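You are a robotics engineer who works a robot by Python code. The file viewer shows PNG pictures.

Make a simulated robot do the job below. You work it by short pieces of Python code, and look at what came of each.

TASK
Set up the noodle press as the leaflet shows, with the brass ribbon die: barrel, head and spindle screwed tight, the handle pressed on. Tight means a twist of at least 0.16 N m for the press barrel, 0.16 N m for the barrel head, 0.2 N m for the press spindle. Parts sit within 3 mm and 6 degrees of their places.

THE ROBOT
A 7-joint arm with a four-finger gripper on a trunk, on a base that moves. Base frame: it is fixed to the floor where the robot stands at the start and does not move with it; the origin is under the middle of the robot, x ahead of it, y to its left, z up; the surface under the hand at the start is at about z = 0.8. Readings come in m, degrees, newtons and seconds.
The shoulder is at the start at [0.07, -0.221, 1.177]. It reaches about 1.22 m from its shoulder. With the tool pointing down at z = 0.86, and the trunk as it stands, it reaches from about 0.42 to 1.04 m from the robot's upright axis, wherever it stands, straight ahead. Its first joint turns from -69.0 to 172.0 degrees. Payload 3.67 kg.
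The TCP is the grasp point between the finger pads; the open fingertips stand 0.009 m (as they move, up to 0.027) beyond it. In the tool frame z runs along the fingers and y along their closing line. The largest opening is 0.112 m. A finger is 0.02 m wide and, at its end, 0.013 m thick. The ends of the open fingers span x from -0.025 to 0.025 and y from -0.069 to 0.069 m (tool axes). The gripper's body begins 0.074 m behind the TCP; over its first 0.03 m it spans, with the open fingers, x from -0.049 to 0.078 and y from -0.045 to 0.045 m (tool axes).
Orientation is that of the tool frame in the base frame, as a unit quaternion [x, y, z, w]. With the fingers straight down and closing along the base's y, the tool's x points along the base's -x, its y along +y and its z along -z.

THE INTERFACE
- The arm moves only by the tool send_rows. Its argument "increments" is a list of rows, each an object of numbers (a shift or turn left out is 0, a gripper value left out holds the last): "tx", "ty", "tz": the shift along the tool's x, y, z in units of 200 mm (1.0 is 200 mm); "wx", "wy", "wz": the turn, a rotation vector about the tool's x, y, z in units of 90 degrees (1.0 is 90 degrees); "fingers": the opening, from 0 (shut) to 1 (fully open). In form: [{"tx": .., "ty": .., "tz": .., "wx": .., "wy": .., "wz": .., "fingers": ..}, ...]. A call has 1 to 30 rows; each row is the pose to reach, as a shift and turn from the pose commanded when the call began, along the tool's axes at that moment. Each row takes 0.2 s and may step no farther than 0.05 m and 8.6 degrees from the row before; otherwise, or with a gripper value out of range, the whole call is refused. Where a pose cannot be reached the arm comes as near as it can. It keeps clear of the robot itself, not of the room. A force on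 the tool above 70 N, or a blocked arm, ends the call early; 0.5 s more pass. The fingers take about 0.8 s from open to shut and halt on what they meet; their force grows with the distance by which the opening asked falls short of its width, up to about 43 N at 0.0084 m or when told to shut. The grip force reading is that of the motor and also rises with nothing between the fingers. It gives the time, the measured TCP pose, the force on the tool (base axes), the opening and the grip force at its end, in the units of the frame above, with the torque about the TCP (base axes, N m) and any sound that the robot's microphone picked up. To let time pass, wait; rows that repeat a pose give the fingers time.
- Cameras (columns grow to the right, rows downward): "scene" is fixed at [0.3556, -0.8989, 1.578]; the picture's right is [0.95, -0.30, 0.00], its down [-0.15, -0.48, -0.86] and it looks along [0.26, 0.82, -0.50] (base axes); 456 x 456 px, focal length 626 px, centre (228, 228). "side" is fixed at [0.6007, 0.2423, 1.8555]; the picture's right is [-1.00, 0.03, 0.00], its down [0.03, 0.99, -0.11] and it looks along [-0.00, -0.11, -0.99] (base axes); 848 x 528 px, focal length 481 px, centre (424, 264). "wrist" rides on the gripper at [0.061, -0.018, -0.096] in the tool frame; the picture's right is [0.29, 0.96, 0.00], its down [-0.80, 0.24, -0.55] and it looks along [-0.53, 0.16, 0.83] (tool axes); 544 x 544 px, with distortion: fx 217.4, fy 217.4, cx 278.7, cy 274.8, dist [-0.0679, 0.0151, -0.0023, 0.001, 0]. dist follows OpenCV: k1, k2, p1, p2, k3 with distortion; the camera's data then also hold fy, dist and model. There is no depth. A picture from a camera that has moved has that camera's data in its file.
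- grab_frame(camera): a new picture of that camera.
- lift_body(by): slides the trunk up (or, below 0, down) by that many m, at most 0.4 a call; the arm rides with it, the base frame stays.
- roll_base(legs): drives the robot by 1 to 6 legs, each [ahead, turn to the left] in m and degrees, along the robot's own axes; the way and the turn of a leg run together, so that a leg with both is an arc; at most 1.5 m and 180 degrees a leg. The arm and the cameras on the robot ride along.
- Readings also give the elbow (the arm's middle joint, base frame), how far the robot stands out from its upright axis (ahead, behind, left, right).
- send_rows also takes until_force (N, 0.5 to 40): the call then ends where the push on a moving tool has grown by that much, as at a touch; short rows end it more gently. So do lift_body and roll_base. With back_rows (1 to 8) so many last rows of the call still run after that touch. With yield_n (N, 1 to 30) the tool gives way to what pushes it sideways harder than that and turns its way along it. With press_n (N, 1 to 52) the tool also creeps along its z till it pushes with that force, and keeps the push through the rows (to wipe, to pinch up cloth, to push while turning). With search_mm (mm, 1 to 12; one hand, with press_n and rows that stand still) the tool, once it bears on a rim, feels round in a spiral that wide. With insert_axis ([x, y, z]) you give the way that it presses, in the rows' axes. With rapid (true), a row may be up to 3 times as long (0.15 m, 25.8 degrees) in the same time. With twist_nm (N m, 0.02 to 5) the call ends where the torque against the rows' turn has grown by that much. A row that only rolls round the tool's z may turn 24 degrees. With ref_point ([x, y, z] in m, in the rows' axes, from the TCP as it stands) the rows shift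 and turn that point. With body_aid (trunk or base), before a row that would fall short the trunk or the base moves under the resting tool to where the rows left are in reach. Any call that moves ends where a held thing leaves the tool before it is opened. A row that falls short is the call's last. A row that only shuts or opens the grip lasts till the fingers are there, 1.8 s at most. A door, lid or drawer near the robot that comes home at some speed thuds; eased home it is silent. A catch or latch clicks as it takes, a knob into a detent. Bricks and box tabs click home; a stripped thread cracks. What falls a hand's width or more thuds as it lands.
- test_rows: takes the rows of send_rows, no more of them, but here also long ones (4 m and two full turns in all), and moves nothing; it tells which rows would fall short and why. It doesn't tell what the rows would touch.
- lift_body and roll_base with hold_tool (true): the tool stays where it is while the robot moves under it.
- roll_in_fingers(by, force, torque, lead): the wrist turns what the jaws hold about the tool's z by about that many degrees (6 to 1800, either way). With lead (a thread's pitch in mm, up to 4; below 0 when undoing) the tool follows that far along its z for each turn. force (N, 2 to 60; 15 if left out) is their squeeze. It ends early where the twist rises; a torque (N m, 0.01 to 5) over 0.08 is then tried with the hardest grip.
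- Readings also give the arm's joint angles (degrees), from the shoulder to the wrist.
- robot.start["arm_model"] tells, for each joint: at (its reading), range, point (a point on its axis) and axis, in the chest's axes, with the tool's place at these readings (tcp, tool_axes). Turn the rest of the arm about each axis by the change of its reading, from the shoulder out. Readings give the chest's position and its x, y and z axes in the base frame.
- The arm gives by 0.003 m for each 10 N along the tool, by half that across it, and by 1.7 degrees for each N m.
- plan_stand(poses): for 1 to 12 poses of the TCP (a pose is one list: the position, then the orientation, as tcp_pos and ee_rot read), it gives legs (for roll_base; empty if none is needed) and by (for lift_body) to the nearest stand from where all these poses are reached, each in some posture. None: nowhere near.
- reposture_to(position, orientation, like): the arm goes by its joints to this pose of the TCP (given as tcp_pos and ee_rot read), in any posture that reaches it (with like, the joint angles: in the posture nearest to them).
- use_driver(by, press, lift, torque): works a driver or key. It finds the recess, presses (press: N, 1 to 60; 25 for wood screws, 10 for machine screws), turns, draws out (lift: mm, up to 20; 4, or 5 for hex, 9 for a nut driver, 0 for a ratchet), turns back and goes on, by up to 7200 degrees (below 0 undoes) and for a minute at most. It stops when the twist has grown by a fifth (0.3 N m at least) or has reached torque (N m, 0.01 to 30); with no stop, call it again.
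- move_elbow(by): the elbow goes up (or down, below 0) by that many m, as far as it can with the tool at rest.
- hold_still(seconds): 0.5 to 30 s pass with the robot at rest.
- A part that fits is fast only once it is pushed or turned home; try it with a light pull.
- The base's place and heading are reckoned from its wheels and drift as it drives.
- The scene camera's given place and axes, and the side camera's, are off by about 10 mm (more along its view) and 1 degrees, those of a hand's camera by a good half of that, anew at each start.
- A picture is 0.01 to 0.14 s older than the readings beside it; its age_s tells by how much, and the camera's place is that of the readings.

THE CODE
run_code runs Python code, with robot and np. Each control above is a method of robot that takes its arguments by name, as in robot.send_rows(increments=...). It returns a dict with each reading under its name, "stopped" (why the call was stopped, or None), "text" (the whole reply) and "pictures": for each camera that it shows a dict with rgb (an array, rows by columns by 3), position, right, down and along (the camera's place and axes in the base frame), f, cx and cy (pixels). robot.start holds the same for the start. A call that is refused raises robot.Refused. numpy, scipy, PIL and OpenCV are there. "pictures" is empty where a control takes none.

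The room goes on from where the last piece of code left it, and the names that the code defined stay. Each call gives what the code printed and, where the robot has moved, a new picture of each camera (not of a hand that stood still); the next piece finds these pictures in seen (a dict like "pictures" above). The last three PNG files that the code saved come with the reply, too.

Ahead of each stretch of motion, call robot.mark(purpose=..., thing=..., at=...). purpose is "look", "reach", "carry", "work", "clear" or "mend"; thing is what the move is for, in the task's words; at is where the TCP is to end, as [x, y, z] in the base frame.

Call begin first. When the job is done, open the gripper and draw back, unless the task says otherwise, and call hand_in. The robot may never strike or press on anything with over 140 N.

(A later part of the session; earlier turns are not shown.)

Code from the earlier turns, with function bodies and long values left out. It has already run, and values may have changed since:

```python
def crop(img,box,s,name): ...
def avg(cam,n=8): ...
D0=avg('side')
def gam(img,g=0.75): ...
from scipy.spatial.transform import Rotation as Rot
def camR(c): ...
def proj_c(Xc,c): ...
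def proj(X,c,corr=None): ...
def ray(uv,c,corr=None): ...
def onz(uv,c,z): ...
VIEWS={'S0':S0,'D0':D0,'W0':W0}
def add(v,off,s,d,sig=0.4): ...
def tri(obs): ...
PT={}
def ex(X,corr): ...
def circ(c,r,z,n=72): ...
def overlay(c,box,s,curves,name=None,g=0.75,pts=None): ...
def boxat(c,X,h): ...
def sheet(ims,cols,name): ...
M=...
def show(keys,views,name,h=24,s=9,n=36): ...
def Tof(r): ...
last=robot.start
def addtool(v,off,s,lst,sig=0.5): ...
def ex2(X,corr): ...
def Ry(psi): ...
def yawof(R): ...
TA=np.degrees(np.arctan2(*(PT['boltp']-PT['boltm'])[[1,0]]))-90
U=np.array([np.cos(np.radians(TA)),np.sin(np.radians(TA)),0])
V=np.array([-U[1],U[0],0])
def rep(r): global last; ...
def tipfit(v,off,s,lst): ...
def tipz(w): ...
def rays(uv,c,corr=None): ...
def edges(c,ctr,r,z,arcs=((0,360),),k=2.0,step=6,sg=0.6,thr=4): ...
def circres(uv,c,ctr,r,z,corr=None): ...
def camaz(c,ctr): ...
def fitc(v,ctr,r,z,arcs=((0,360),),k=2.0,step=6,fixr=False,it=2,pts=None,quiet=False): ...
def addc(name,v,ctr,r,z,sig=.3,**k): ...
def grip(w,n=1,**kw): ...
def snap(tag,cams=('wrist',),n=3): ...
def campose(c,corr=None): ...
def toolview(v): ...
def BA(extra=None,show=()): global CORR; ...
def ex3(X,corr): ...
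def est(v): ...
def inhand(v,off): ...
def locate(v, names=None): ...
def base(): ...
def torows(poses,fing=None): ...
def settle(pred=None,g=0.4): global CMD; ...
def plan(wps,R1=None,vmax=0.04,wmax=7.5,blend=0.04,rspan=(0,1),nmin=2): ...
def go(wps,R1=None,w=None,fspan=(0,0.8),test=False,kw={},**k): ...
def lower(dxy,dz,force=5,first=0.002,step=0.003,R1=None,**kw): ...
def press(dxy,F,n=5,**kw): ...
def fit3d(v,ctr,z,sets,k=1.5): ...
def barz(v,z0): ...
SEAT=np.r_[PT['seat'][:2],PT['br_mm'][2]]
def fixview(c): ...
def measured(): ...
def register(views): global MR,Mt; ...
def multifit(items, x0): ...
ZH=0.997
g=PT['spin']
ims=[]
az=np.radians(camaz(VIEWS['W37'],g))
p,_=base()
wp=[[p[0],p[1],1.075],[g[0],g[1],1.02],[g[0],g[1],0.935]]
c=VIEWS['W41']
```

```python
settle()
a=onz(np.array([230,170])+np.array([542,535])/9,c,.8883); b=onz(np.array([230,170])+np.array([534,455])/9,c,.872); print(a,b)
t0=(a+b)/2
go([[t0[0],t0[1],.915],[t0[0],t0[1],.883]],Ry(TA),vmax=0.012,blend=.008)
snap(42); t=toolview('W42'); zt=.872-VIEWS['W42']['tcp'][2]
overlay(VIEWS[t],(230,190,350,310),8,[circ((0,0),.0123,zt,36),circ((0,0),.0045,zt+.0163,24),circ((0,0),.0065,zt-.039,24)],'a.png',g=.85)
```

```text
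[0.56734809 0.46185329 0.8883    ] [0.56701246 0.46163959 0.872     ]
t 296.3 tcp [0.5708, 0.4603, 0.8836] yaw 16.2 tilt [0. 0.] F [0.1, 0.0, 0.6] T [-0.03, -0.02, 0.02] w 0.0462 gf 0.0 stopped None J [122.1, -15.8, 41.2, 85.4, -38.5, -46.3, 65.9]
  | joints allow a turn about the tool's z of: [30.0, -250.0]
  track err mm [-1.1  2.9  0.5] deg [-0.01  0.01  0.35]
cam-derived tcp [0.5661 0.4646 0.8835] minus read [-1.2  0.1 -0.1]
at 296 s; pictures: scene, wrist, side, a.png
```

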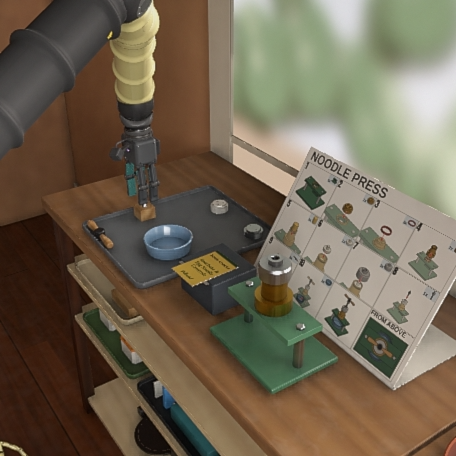

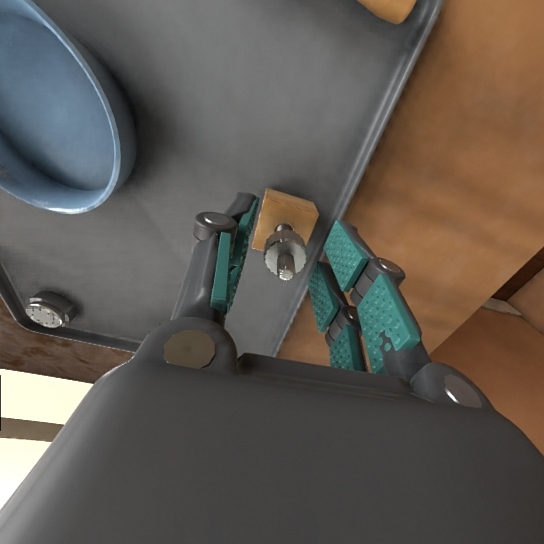

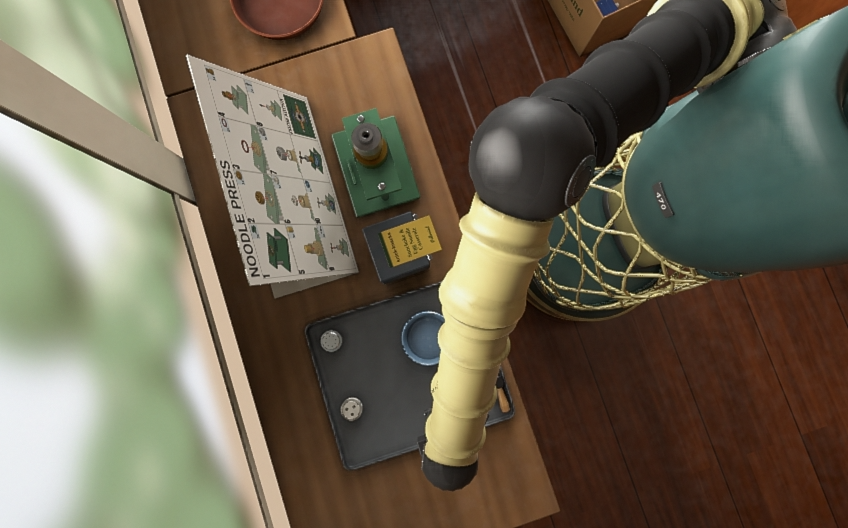

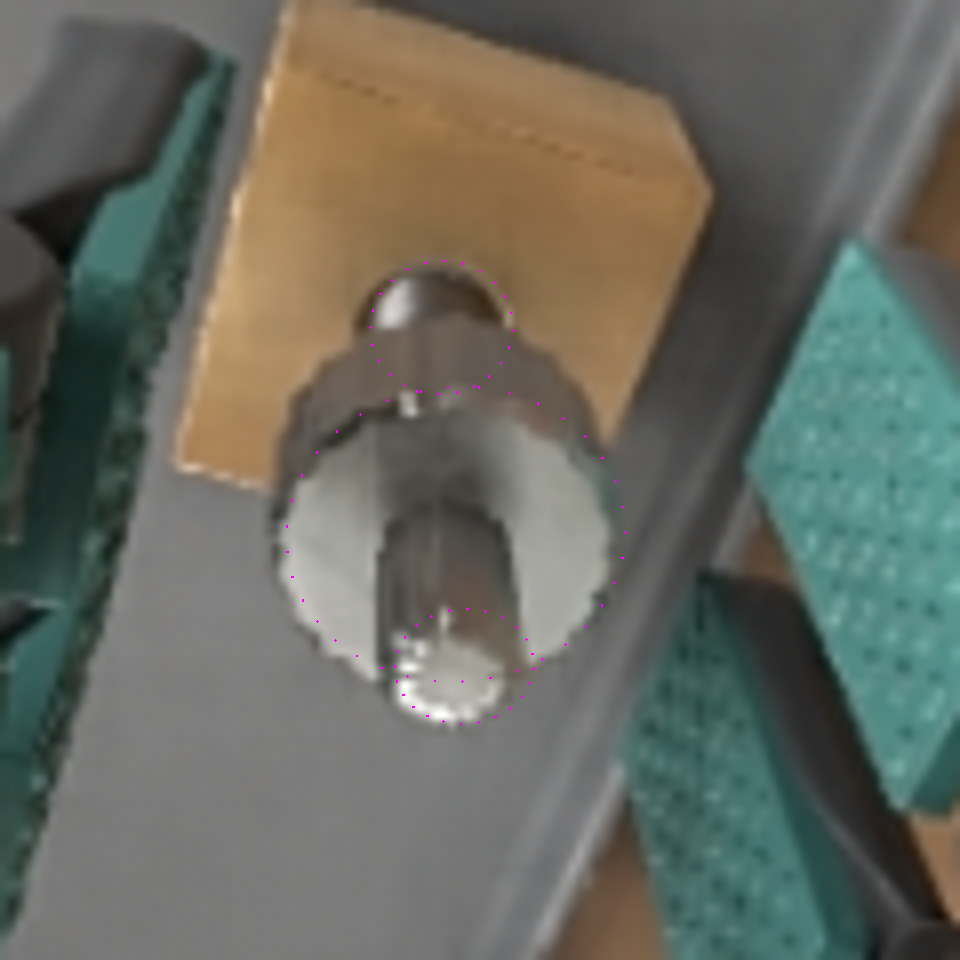

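```python
grip(0.015)
assert .02<last['grip_width']<.026
p,R=base()
robot.mark(purpose='carry',thing='press spindle',at=[SEAT[0],SEAT[1],1.07])
go([p+[0,0,.055]],R,vmax=0.014)
snap(43,('wrist','scene')); t=toolview('W43'); c=VIEWS['W43']
overlay(VIEWS[t],(230,170,350,310),7,[circ((0,0),.0123,zt,36),circ((0,0),.0045,zt+.0163,24)],'a.png',g=.85)
overlay(VIEWS['S43'],(120,160,170,230),14,[],'c.png',pts=[c['tcp']+c['R']@[0,0,z] for z in(.05,.06,.07,.08)])
```

```text
t 296.8 tcp [0.5694, 0.4574, 0.8847] yaw 16.2 tilt [0. 0.] F [-0.3, 0.3, 0.6] T [0.02, 0.0, -0.03] w 0.0242 gf 37.5 stopped None J [122.1, -15.8, 41.2, 85.5, -38.5, -46.2, 65.9]
  | mean force: [-0.11, -0.09, 0.34] | joints allow a turn about the tool's z of: [30.0, -250.0]
t 298.5 tcp [0.569, 0.459, 0.9398] yaw 16.2 tilt [0. 0.] F [0.0, -0.4, -1.2] T [-0.02, 0.01, 0.01] w 0.0242 gf 37.0 stopped None J [125.8, -14.0, 43.9, 86.0, -37.1, -50.0, 65.2]
  | joints allow a turn about the tool's z of: [30.0, -250.0]
  track err mm [-0.2  1.   0.8] deg [0.03 0.   0.18]
cam-derived tcp [0.5665 0.4638 0.939 ] minus read [ 1.   0.7 -0.8]
at 299 s; pictures: scene, wrist, side, a.png, c.png
```

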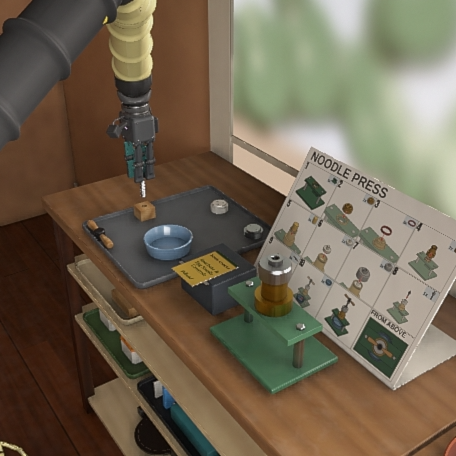

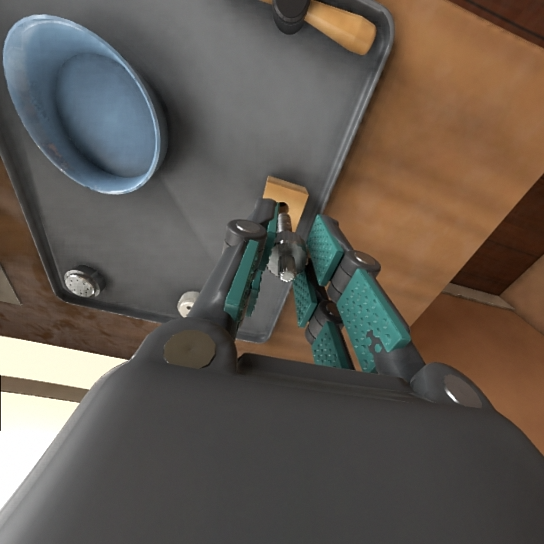

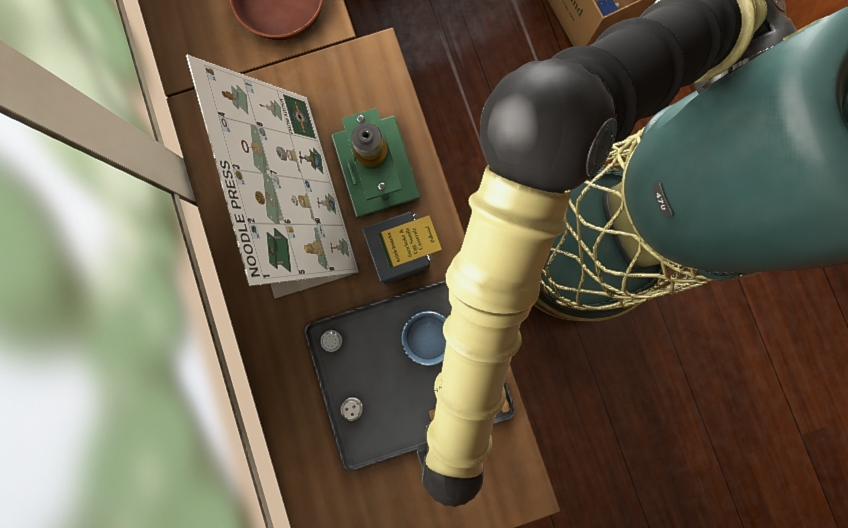

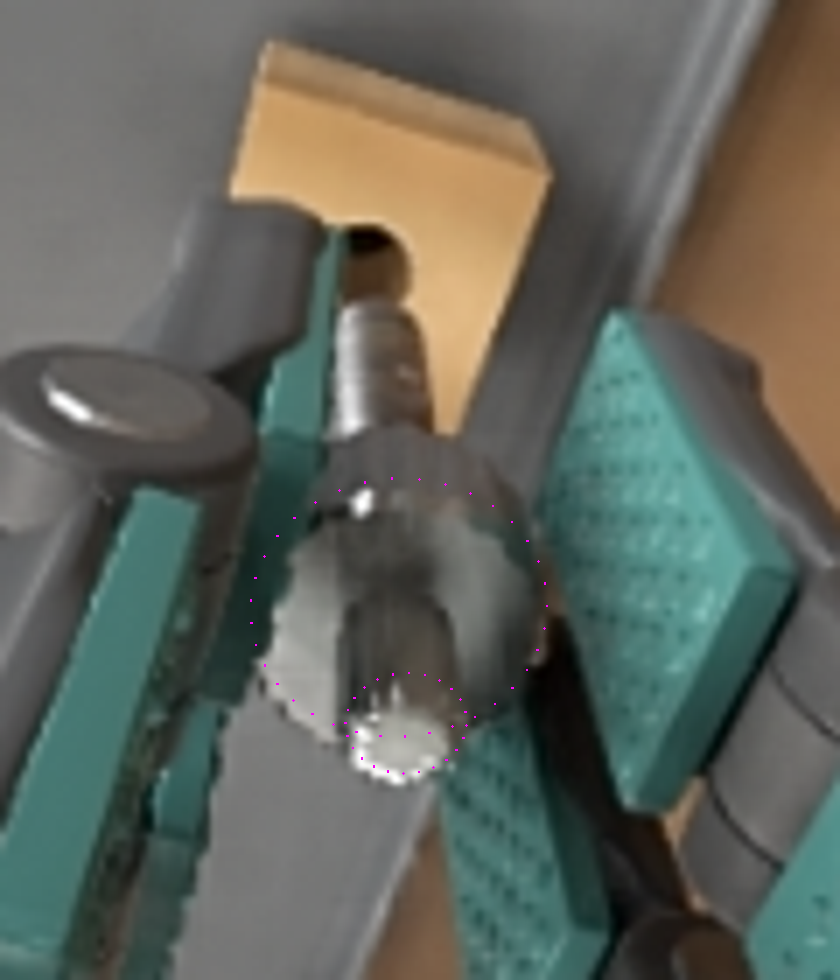

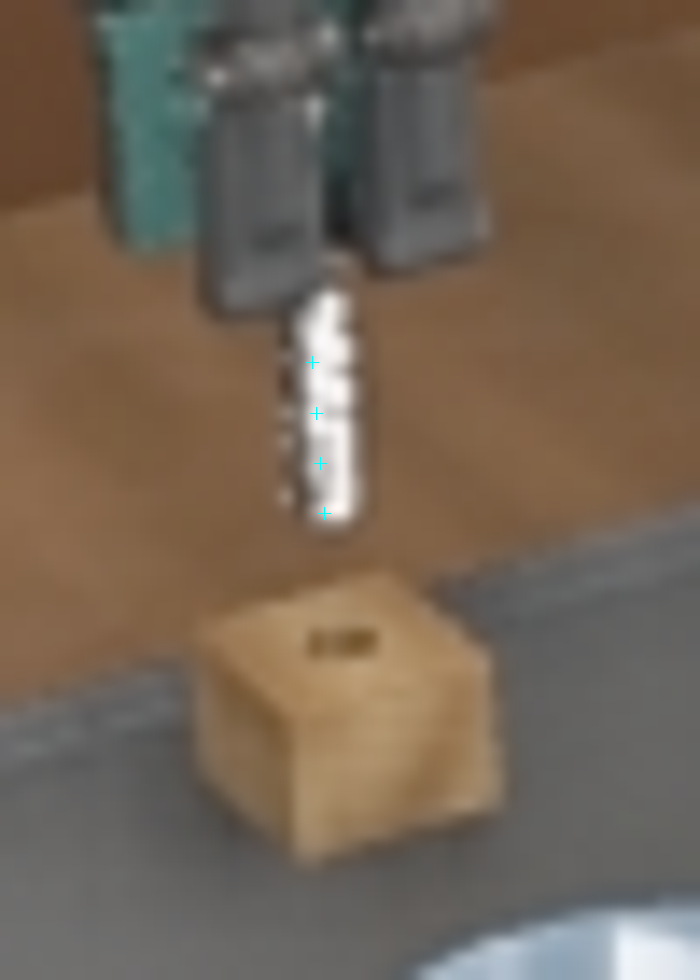

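```python
HX=np.array([0.6989,-0.0894,ZH]); p,_=base()
wp=[[p[0],p[1],1.05],[HX[0],HX[1],1.145],[HX[0],HX[1],1.092]]
go(wp,Ry(TA),blend=[0.07,0.035],test=True)
go(wp,Ry(TA),blend=[0.07,0.035]); print(last['elbow'])
snap(44,('wrist','scene'),n=4); c=VIEWS['W44']
overlay(c,(170,80,400,320),6,[circ(HX,.0128,ZH,36),circ(HX,.0267,ZH-.0098)],'a.png',pts=[PT[k] for k in('br_mm','br_mp','br_pm','boltm','boltp','ba_mp','ba_mm')],g=.85)
overlay(VIEWS['S44'],(250,205,305,280),13,[circ(HX,.0128,ZH,24)],'c.png',pts=[c['tcp']+c['R']@[0,0,z] for z in(.05,.06,.07,.08)])
```

```text
every row is in reach
t 303.3 tcp [0.6995, -0.0955, 1.0908] yaw 16.2 tilt [-0.02  0.11] F [0.9, -0.1, -1.3] T [-0.01, 0.0, 0.0] w 0.0242 gf 37.4 stopped None J [153.6, 39.8, 21.7, 116.5, -53.0, -60.8, 39.5]
  | joints allow a turn about the tool's z of: [200.0, -220.0]
  track err mm [ 1.3  0.1 -0.5] deg [ 0.1  -0.03  0.34]
[0.435, -0.4356, 1.5283]
cam-derived tcp [ 0.7002 -0.0893  1.0915] minus read [-1.   0.8  0.7]
at 303 s; pictures: scene, wrist, side, a.png, c.png
```

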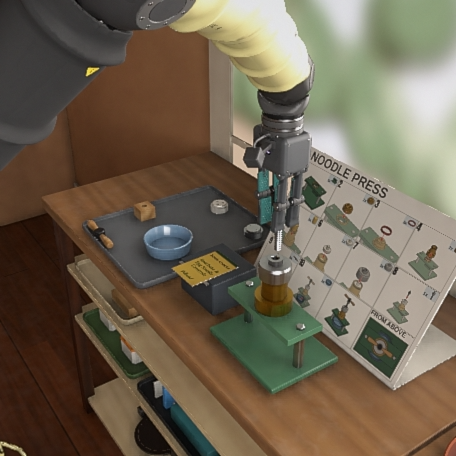

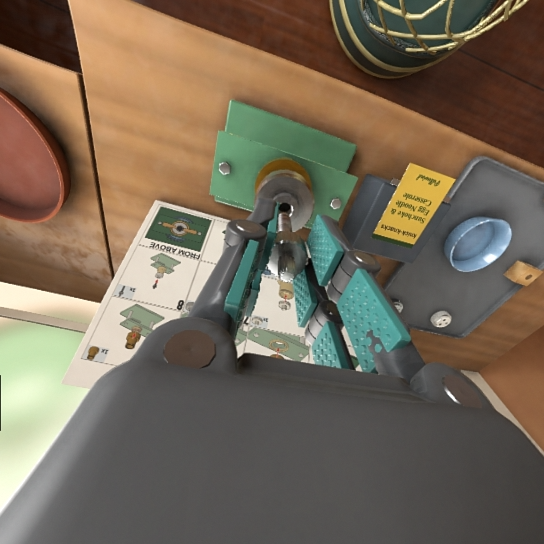

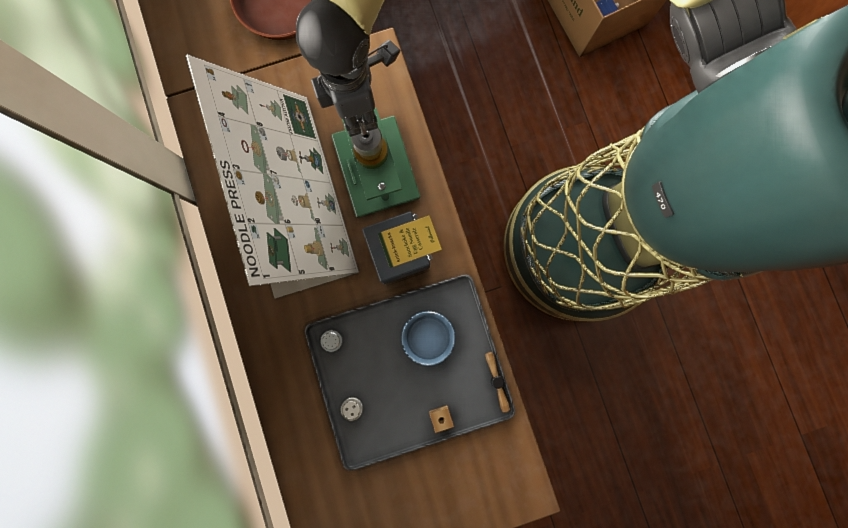

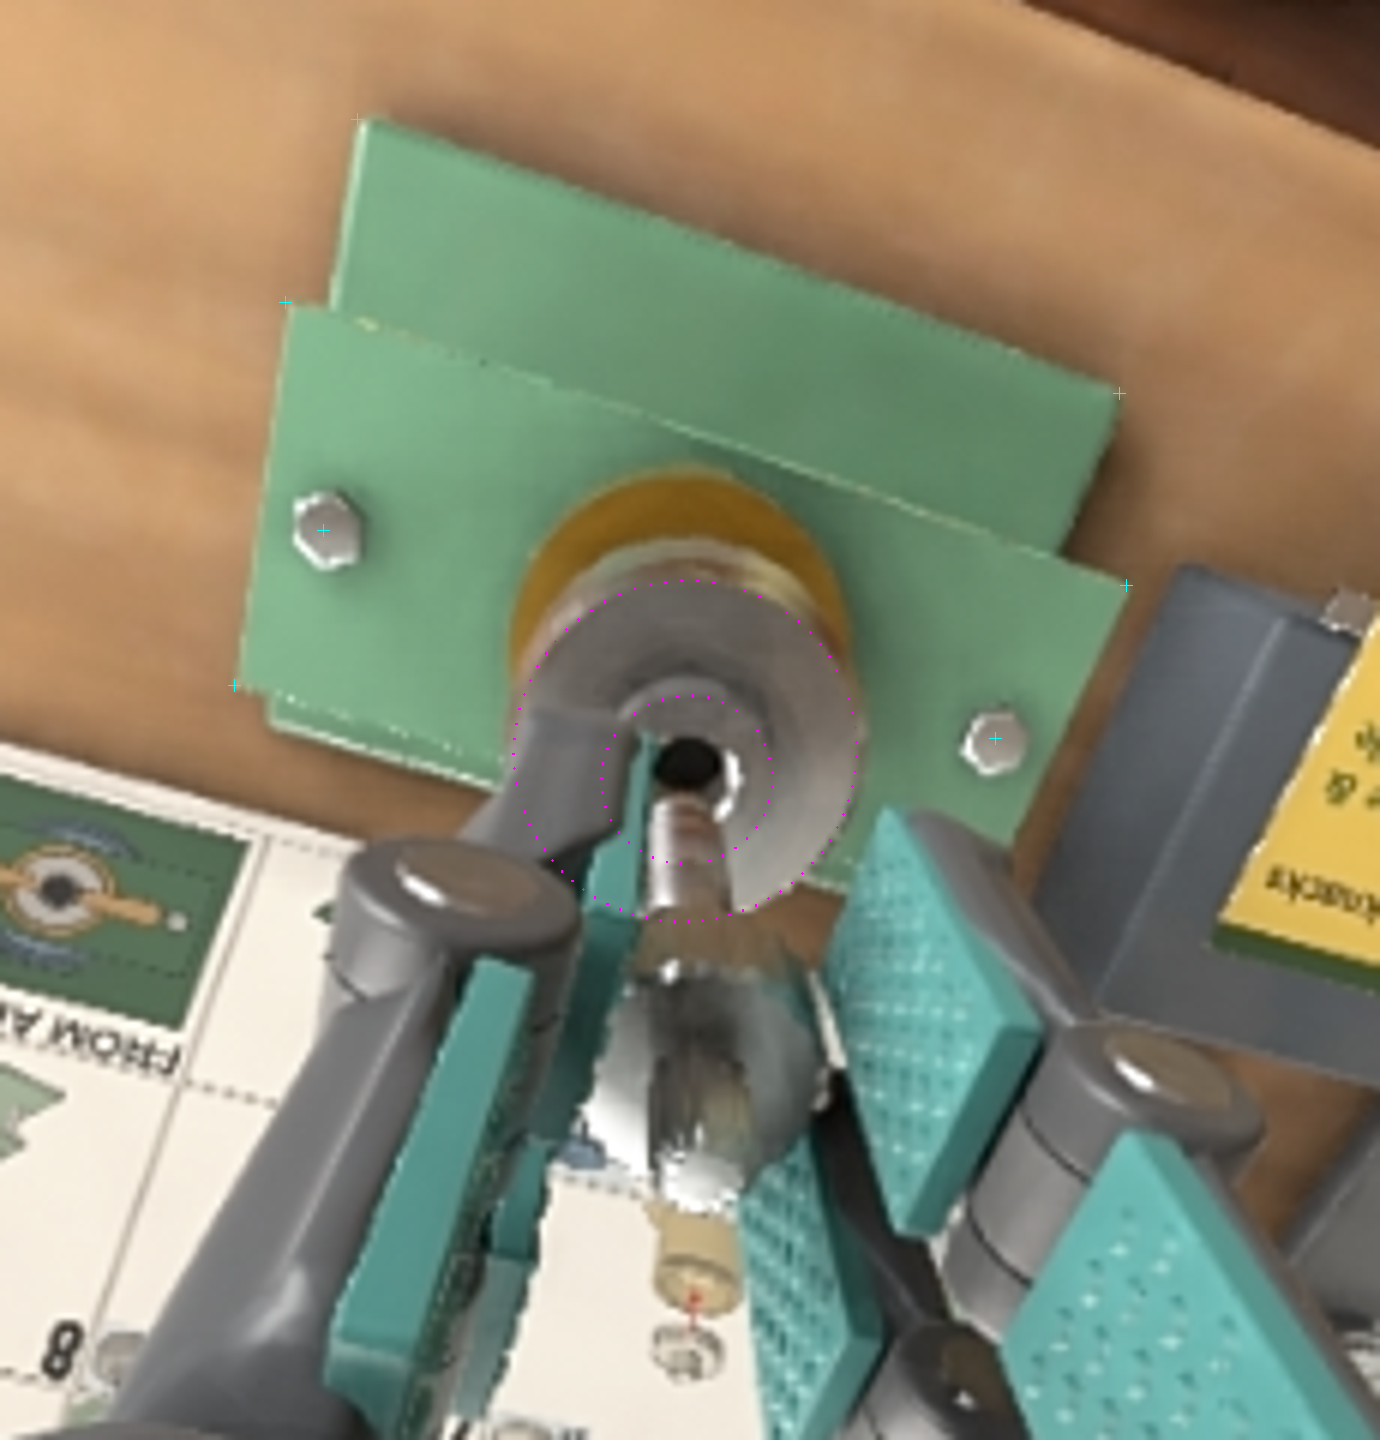

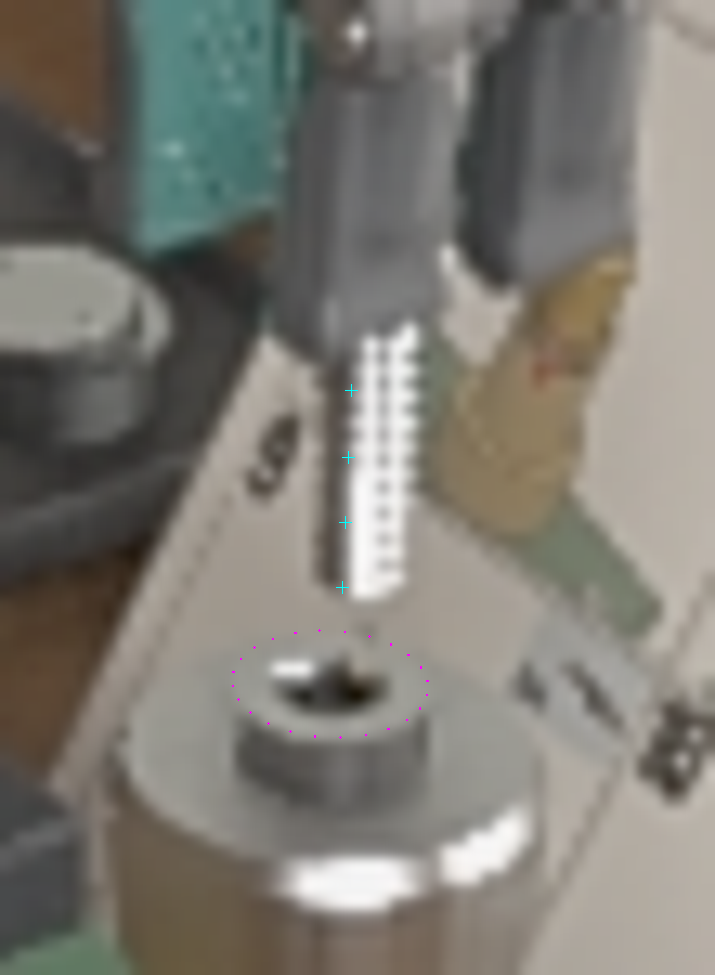

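```python
add('W44',(170,80),6,dict(br_mm=(288,302),br_mp=(1130,584),br_pm=(237,686),ba_mp=(1122,393),ba_mm=(365,117),boltm=(326,531),boltp=(995,742)),0.4)
locate('W44')
fitc('W44',HX,.0267,ZH-.0098,arcs=((70,290),),k=2)
t=toolview('W44')
for z in(-.078,-.080): print(z,onz(np.array([170,80])+np.array([682,820])/6,VIEWS[t],z),onz(np.array([170,80])+np.array([682,820])/6,c,est('W44')[2]+z))
print(tri([('W44',np.array([170,80])+np.array([682,820])/6),('S44',np.array([250,205])+np.array([358,578])/13)]))
print('hole by scene',onz(np.array([250,205])+np.array([331,686])/13,VIEWS['S44'],ZH))
ov=[overlay(VIEWS[toolview(v)],(265,200,305,290),14,[circ((0,0),.0058,z,24) for z in(-.03,-.05,-.078)],g=.8) for v in('W43','W44')]
sheet(ov,2,'a.png')
row=VIEWS['S44']['rgb'][244:248,270:284].mean(0).astype(int); print(row)
```

```text
W44 nuis [ 0.  -0.2 -0.1] [-0.05 -0.06  0.05] est [ 0.7002 -0.0895  1.0914] res 1.8
W44 ctr [ 0.6986 -0.0898] r 0.0267 z 0.9872 n 32 med 0.15
-0.078 [-0.00102488 -0.00086506 -0.078     ] [ 0.69963513 -0.09064528  1.01340373]
-0.08 [-0.00036502 -0.00061917 -0.08      ] [ 0.7001988  -0.09021673  1.01140373]
[ 0.70050711 -0.09091877  1.01376036]
hole by scene [ 0.6987941  -0.08997828  0.997     ]
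[[142 133 123]
 [144 135 124]
 [146 138 127]
 [149 141 131]
 [ 98  90  81]
 [ 62  55  49]
 [105 101  98]
 [234 233 232]
 [236 235 235]
 [200 199 198]
 [221 218 214]
 [146 139 133]
 [137 129 120]
 [138 130 119]]
at 303 s; pictures: a.png
```

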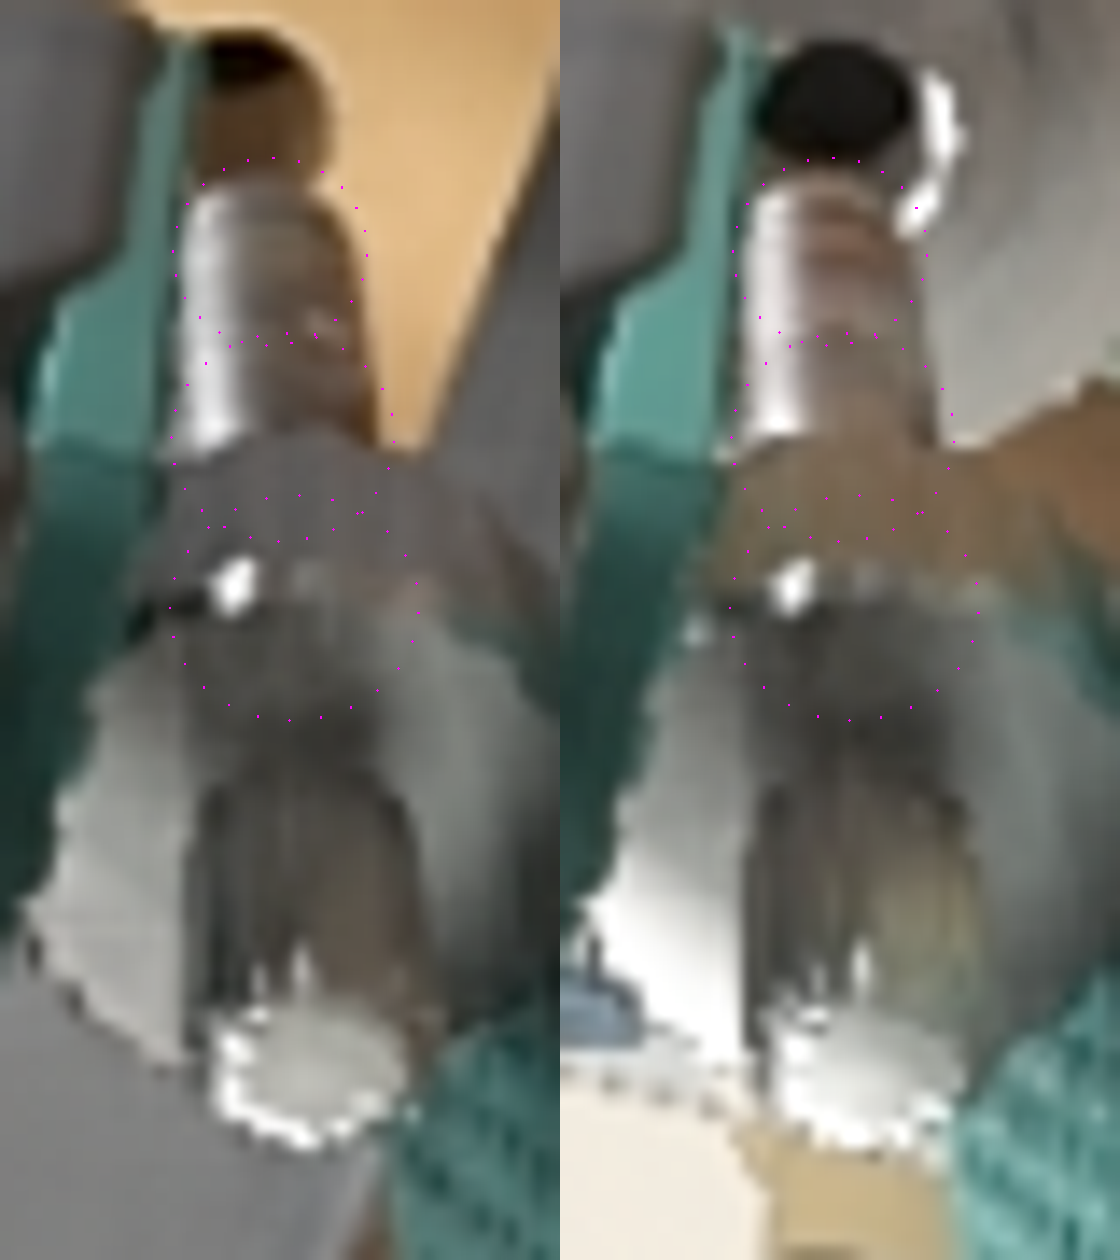

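```python
lower((-.0017,.0002),0.034,force=6,first=0.004,step=0.003)
snap(45,('wrist','scene'),n=4); c=VIEWS['W45']
overlay(c,(230,150,350,300),8,[circ(HX,.0128,ZH,36),circ(HX,.0267,ZH-.0098)],'a.png',g=.85)
overlay(VIEWS['S45'],(250,205,305,280),13,[circ(HX,.0128,ZH,24)],'c.png',pts=[c['tcp']+c['R']@[0,0,z] for z in(.05,.06,.07,.08)])
```

```text
t 305.2 tcp [0.6959, -0.0947, 1.0752] yaw 16.2 tilt [-0.02  0.11] F [1.7, -0.1, -0.4] T [0.04, 0.0, 0.01] w 0.0242 gf 37.2 stopped stopped in row 7: the force on the tool changed by as much as was asked; the commanded pose now lies on the row's line, as far along as the tool got J [152.9, 39.5, 20.8, 117.5, -53.9, -58.8, 40.2]
  | joints allow a turn about the tool's z of: [200.0, -220.0] | stopped in row 7: the force on the tool changed by as much as was asked; the commanded pose now lies on the row's line, as far along as the tool got
cam-derived tcp [ 0.6983 -0.0913  1.0759] minus read [ 0.8 -1.9  0.7]
at 305 s; pictures: scene, wrist, side, a.png, c.png
```

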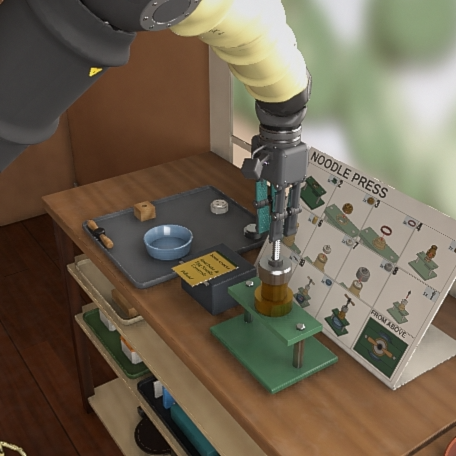

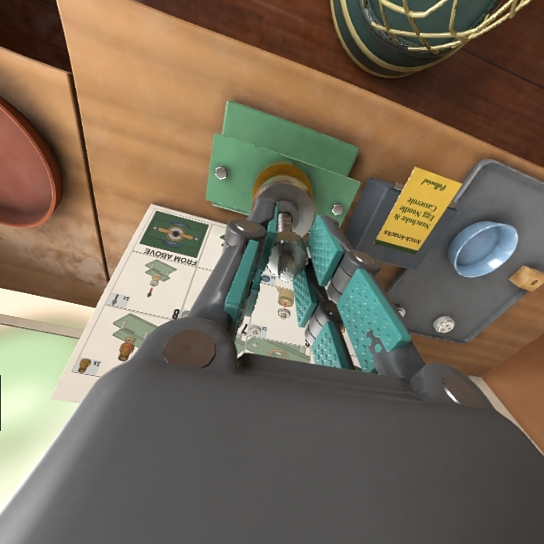

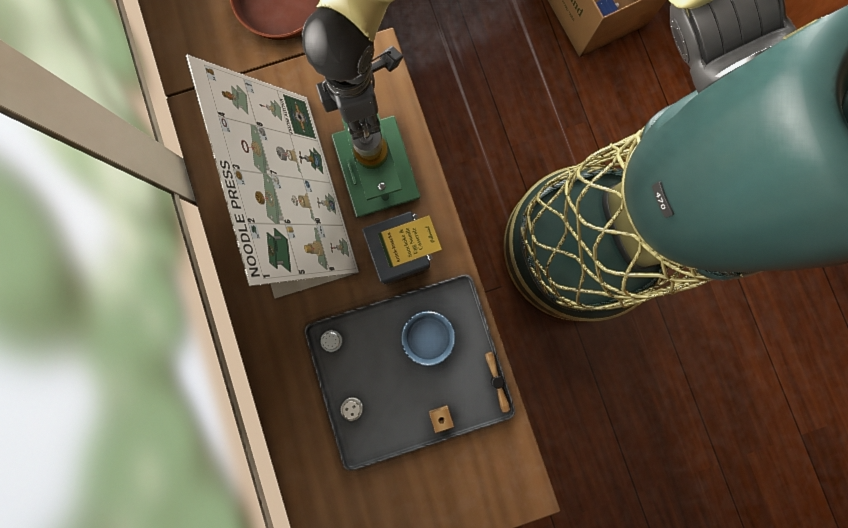

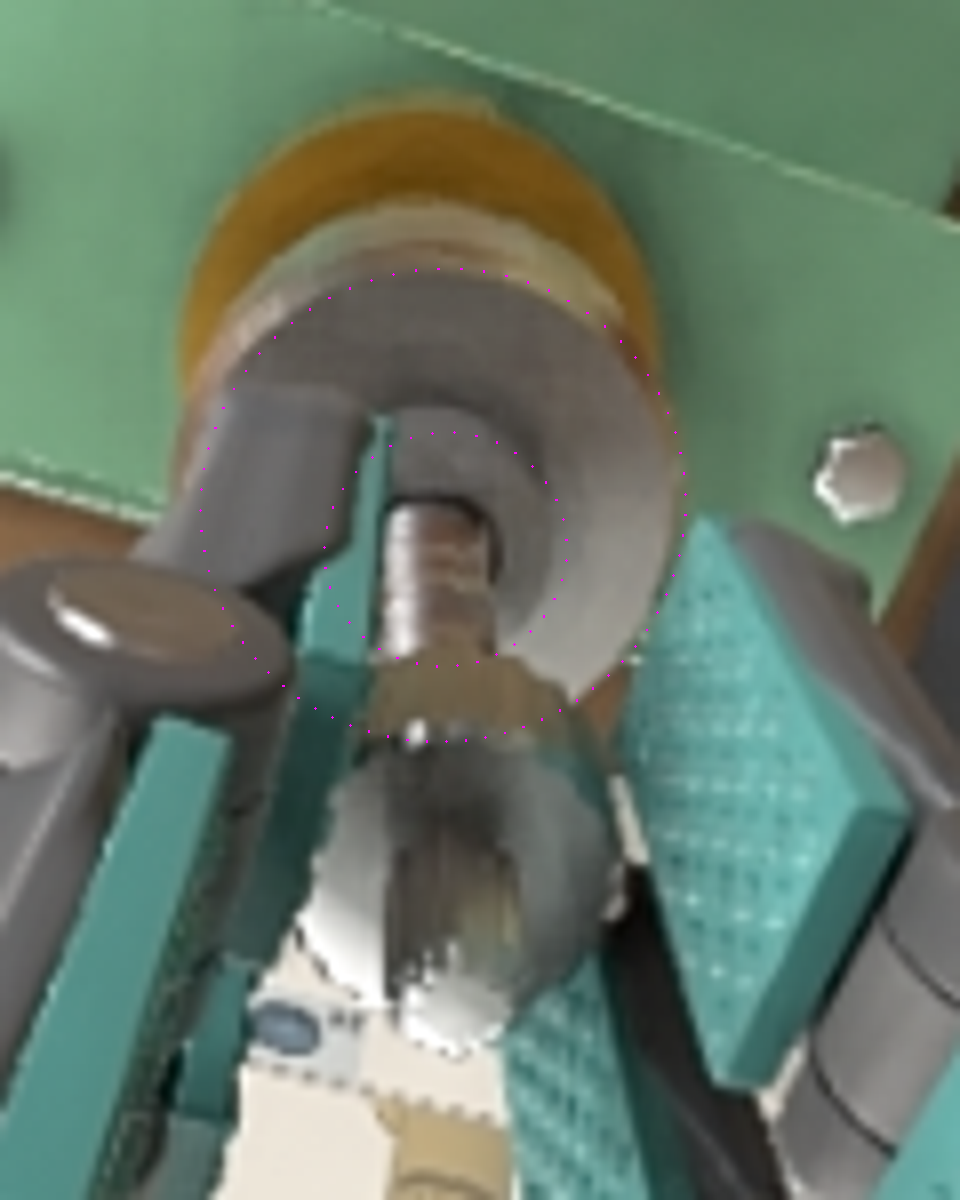

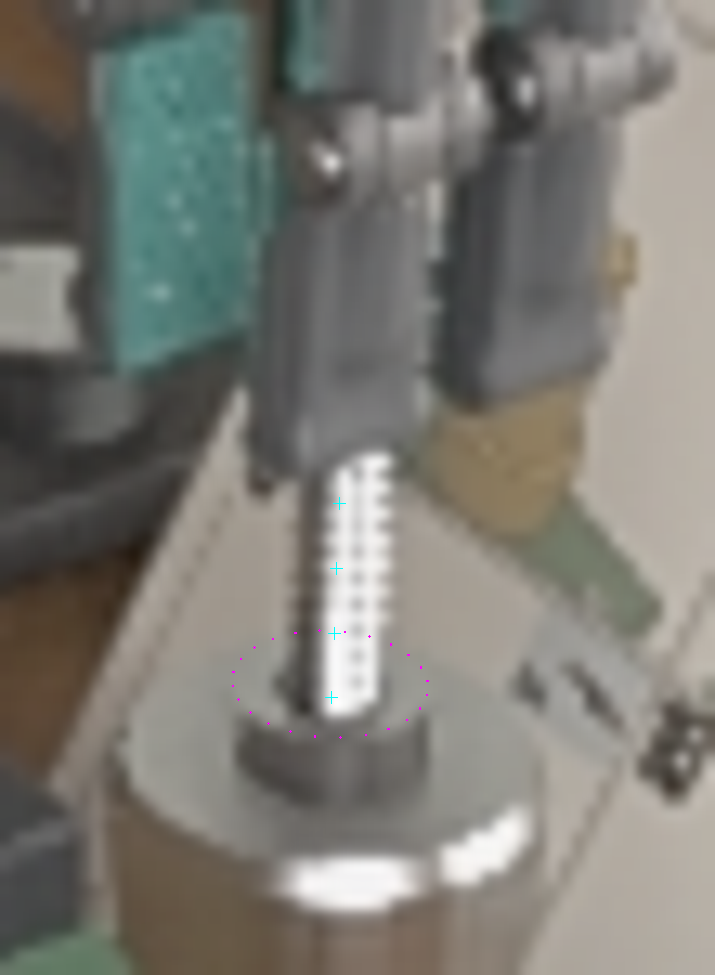

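```python
robot.mark(purpose='work',thing='press spindle',at=[HX[0],HX[1],1.06])
press((0.0002,0.0),6,n=5)
z0=base()[0][2]; print('z',z0)
angs=[8,22,40,60,80,100,120,140,158,172,180]
rep(robot.send_rows(increments=[{'wz':a/90} for a in angs],press_n=6,twist_nm=0.25)); settle(); print('sank',z0-base()[0][2])
snap(46,('wrist','scene'),n=4); c=VIEWS['W46']
overlay(c,(230,150,350,300),8,[circ(HX,.0128,ZH,36),circ(HX,.0267,ZH-.0098)],'a.png',g=.85)
overlay(VIEWS['S46'],(250,205,305,280),13,[circ(HX,.0128,ZH,24)],'c.png',pts=[c['tcp']+c['R']@[0,0,z] for z in(.05,.06,.07,.08)])
```

```text
t 306.4 tcp [0.6959, -0.0946, 1.0752] yaw 16.2 tilt [0.11 0.02] F [2.2, -1.0, 5.4] T [-0.04, 0.02, -0.04] w 0.0242 gf 36.8 stopped None J [152.9, 39.4, 20.8, 117.5, -53.9, -58.7, 40.2]
  | mean force: [1.71, -2.14, 5.52] | joints allow a turn about the tool's z of: [200.0, -220.0]
z 1.0758634808025098
t 309.4 tcp [0.6988, -0.0935, 1.0734] yaw -163.7 tilt [0.45 0.07] F [8.9, 0.3, 5.1] T [0.16, -0.14, 0.04] w 0.0242 gf 35.8 stopped None J [156.1, -3.4, -11.9, 117.5, 12.5, -39.8, 162.1]
  | joints allow a turn about the tool's z of: [20.0, -360.0]
sank 0.0026113758995398584
cam-derived tcp [ 0.6997 -0.0884  1.0733] minus read [-0.7 -0.2 -0.1]
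at 309 s; pictures: scene, wrist, side, a.png, c.png
```

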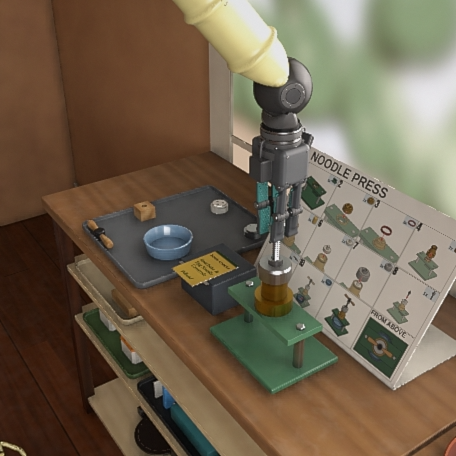

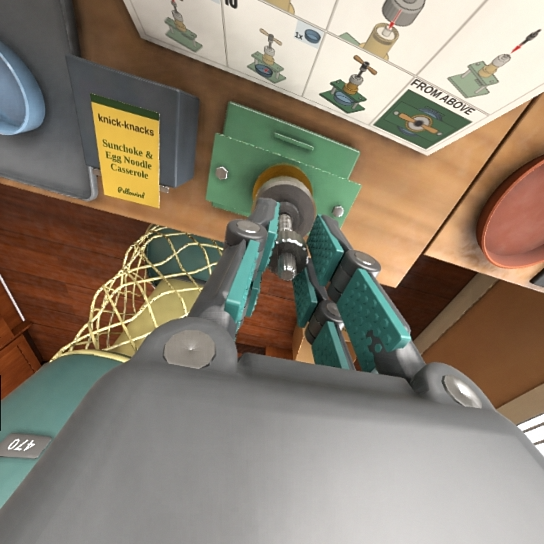

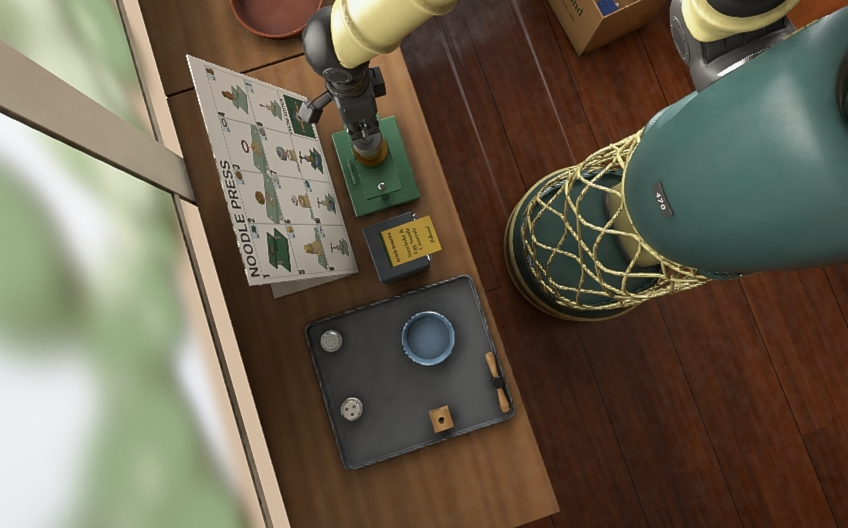

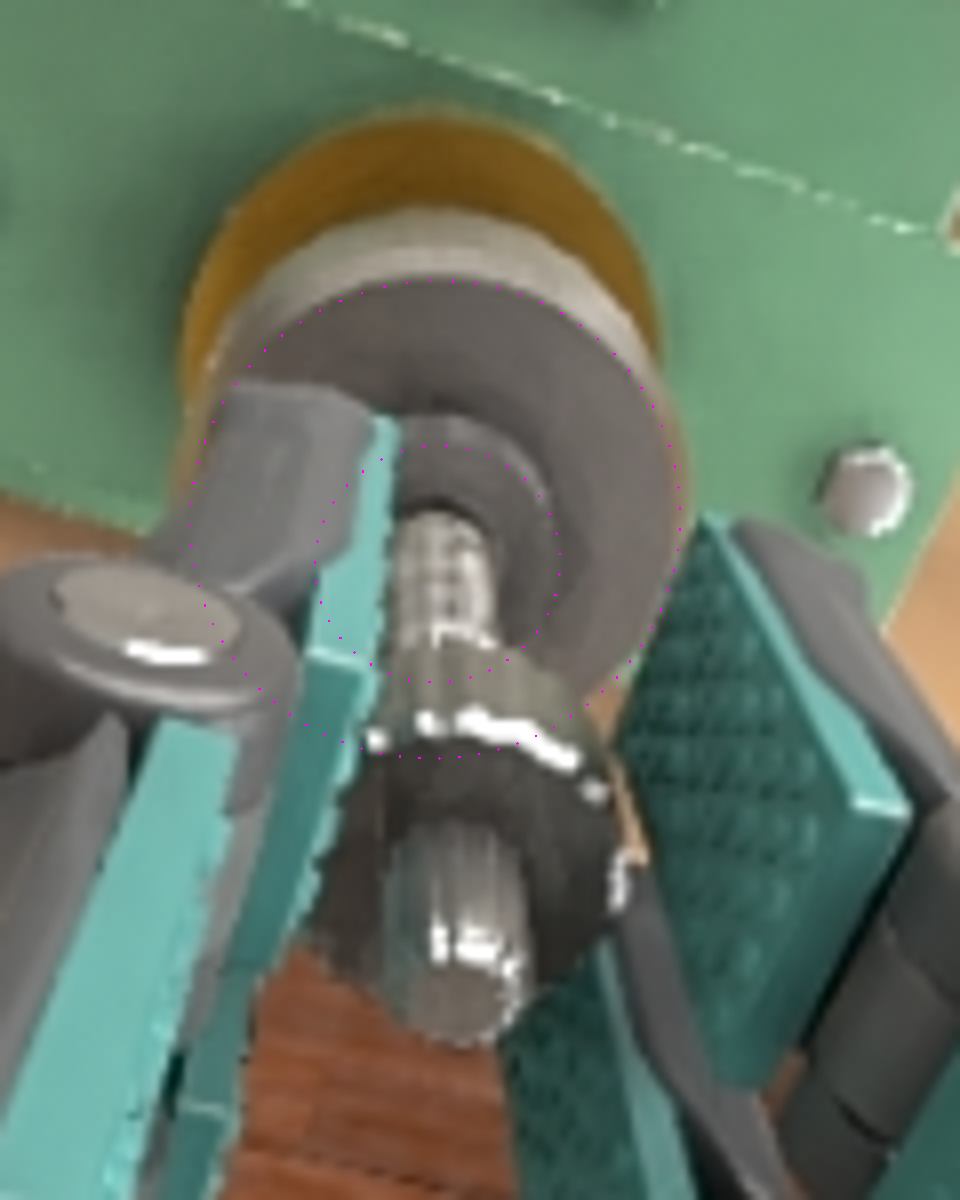

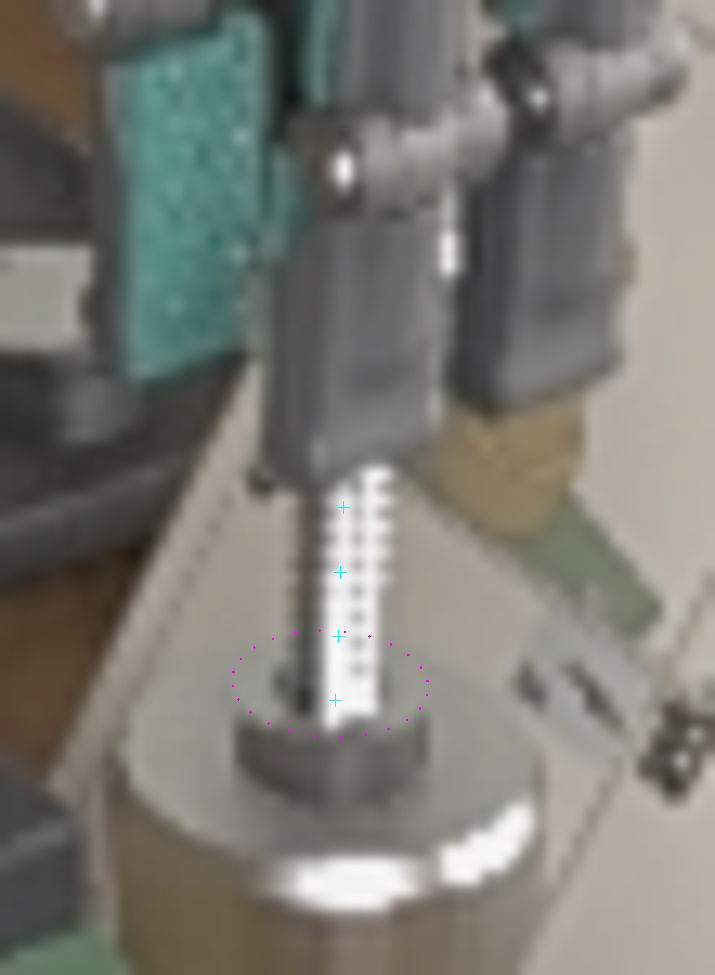

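```python
grip(0.036)
settle(); p,R=base(); print(p)
tgt=np.array([HX[0]+.0002,HX[1],p[2]])
angs=[8,24,46,68,90,112,134,156,172,180]
rows=[]
Rf=Ry(TA); e=Rot.from_matrix(R.T@Rf@Rot.from_euler('z',180,degrees=True).as_matrix()).as_rotvec(degrees=True); print('left-over turn',e)
for i,a in enumerate(angs):
    t=R.T@(tgt-p)*(i+1)/len(angs)/.2; rows.append(dict(tx=float(t[0]),ty=float(t[1]),tz=float(t[2]),wz=-a/90))
rep(robot.send_rows(increments=rows)); settle()
snap(47,('wrist','scene'),n=3); t=toolview('W47')
overlay(VIEWS[t],(230,190,350,310),7,[circ((0,0),.0123,zt,36),circ((0,0),.0045,zt+.0163,24)],'a.png',g=.85)
overlay(VIEWS['S47'],(250,205,305,280),12,[circ(HX,.0128,ZH,24)],'c.png',pts=[[HX[0],HX[1],z] for z in(1.02,1.04,1.06)])
```

```text
t 310.4 tcp [0.6992, -0.0942, 1.0733] yaw -163.8 tilt [0.32 0.16] F [0.2, 0.5, -0.1] T [-0.03, -0.03, -0.05] w 0.0359 gf 0.0 stopped None J [156.1, -3.4, -12.0, 117.5, 12.6, -39.9, 162.1]
  | mean force: [0.39, 0.3, -0.88] | joints allow a turn about the tool's z of: [20.0, -360.0]
[ 0.69953358 -0.08878067  1.07274983]
left-over turn [-0.21308778 -0.36214461  0.26119034]
t 313.0 tcp [0.6942, -0.0941, 1.0704] yaw 16.1 tilt [0.23 0.03] F [-0.3, -0.1, 0.5] T [-0.03, 0.02, -0.01] w 0.0359 gf 0.0 stopped None J [155.3, 32.9, 14.3, 117.8, -47.0, -52.4, 34.8]
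  | joints allow a turn about the tool's z of: [200.0, -220.0]
cam-derived tcp [ 0.6966 -0.089   1.071 ] minus read [ 0.8 -0.2  0.6]
at 313 s; pictures: scene, wrist, side, a.png, c.png
```

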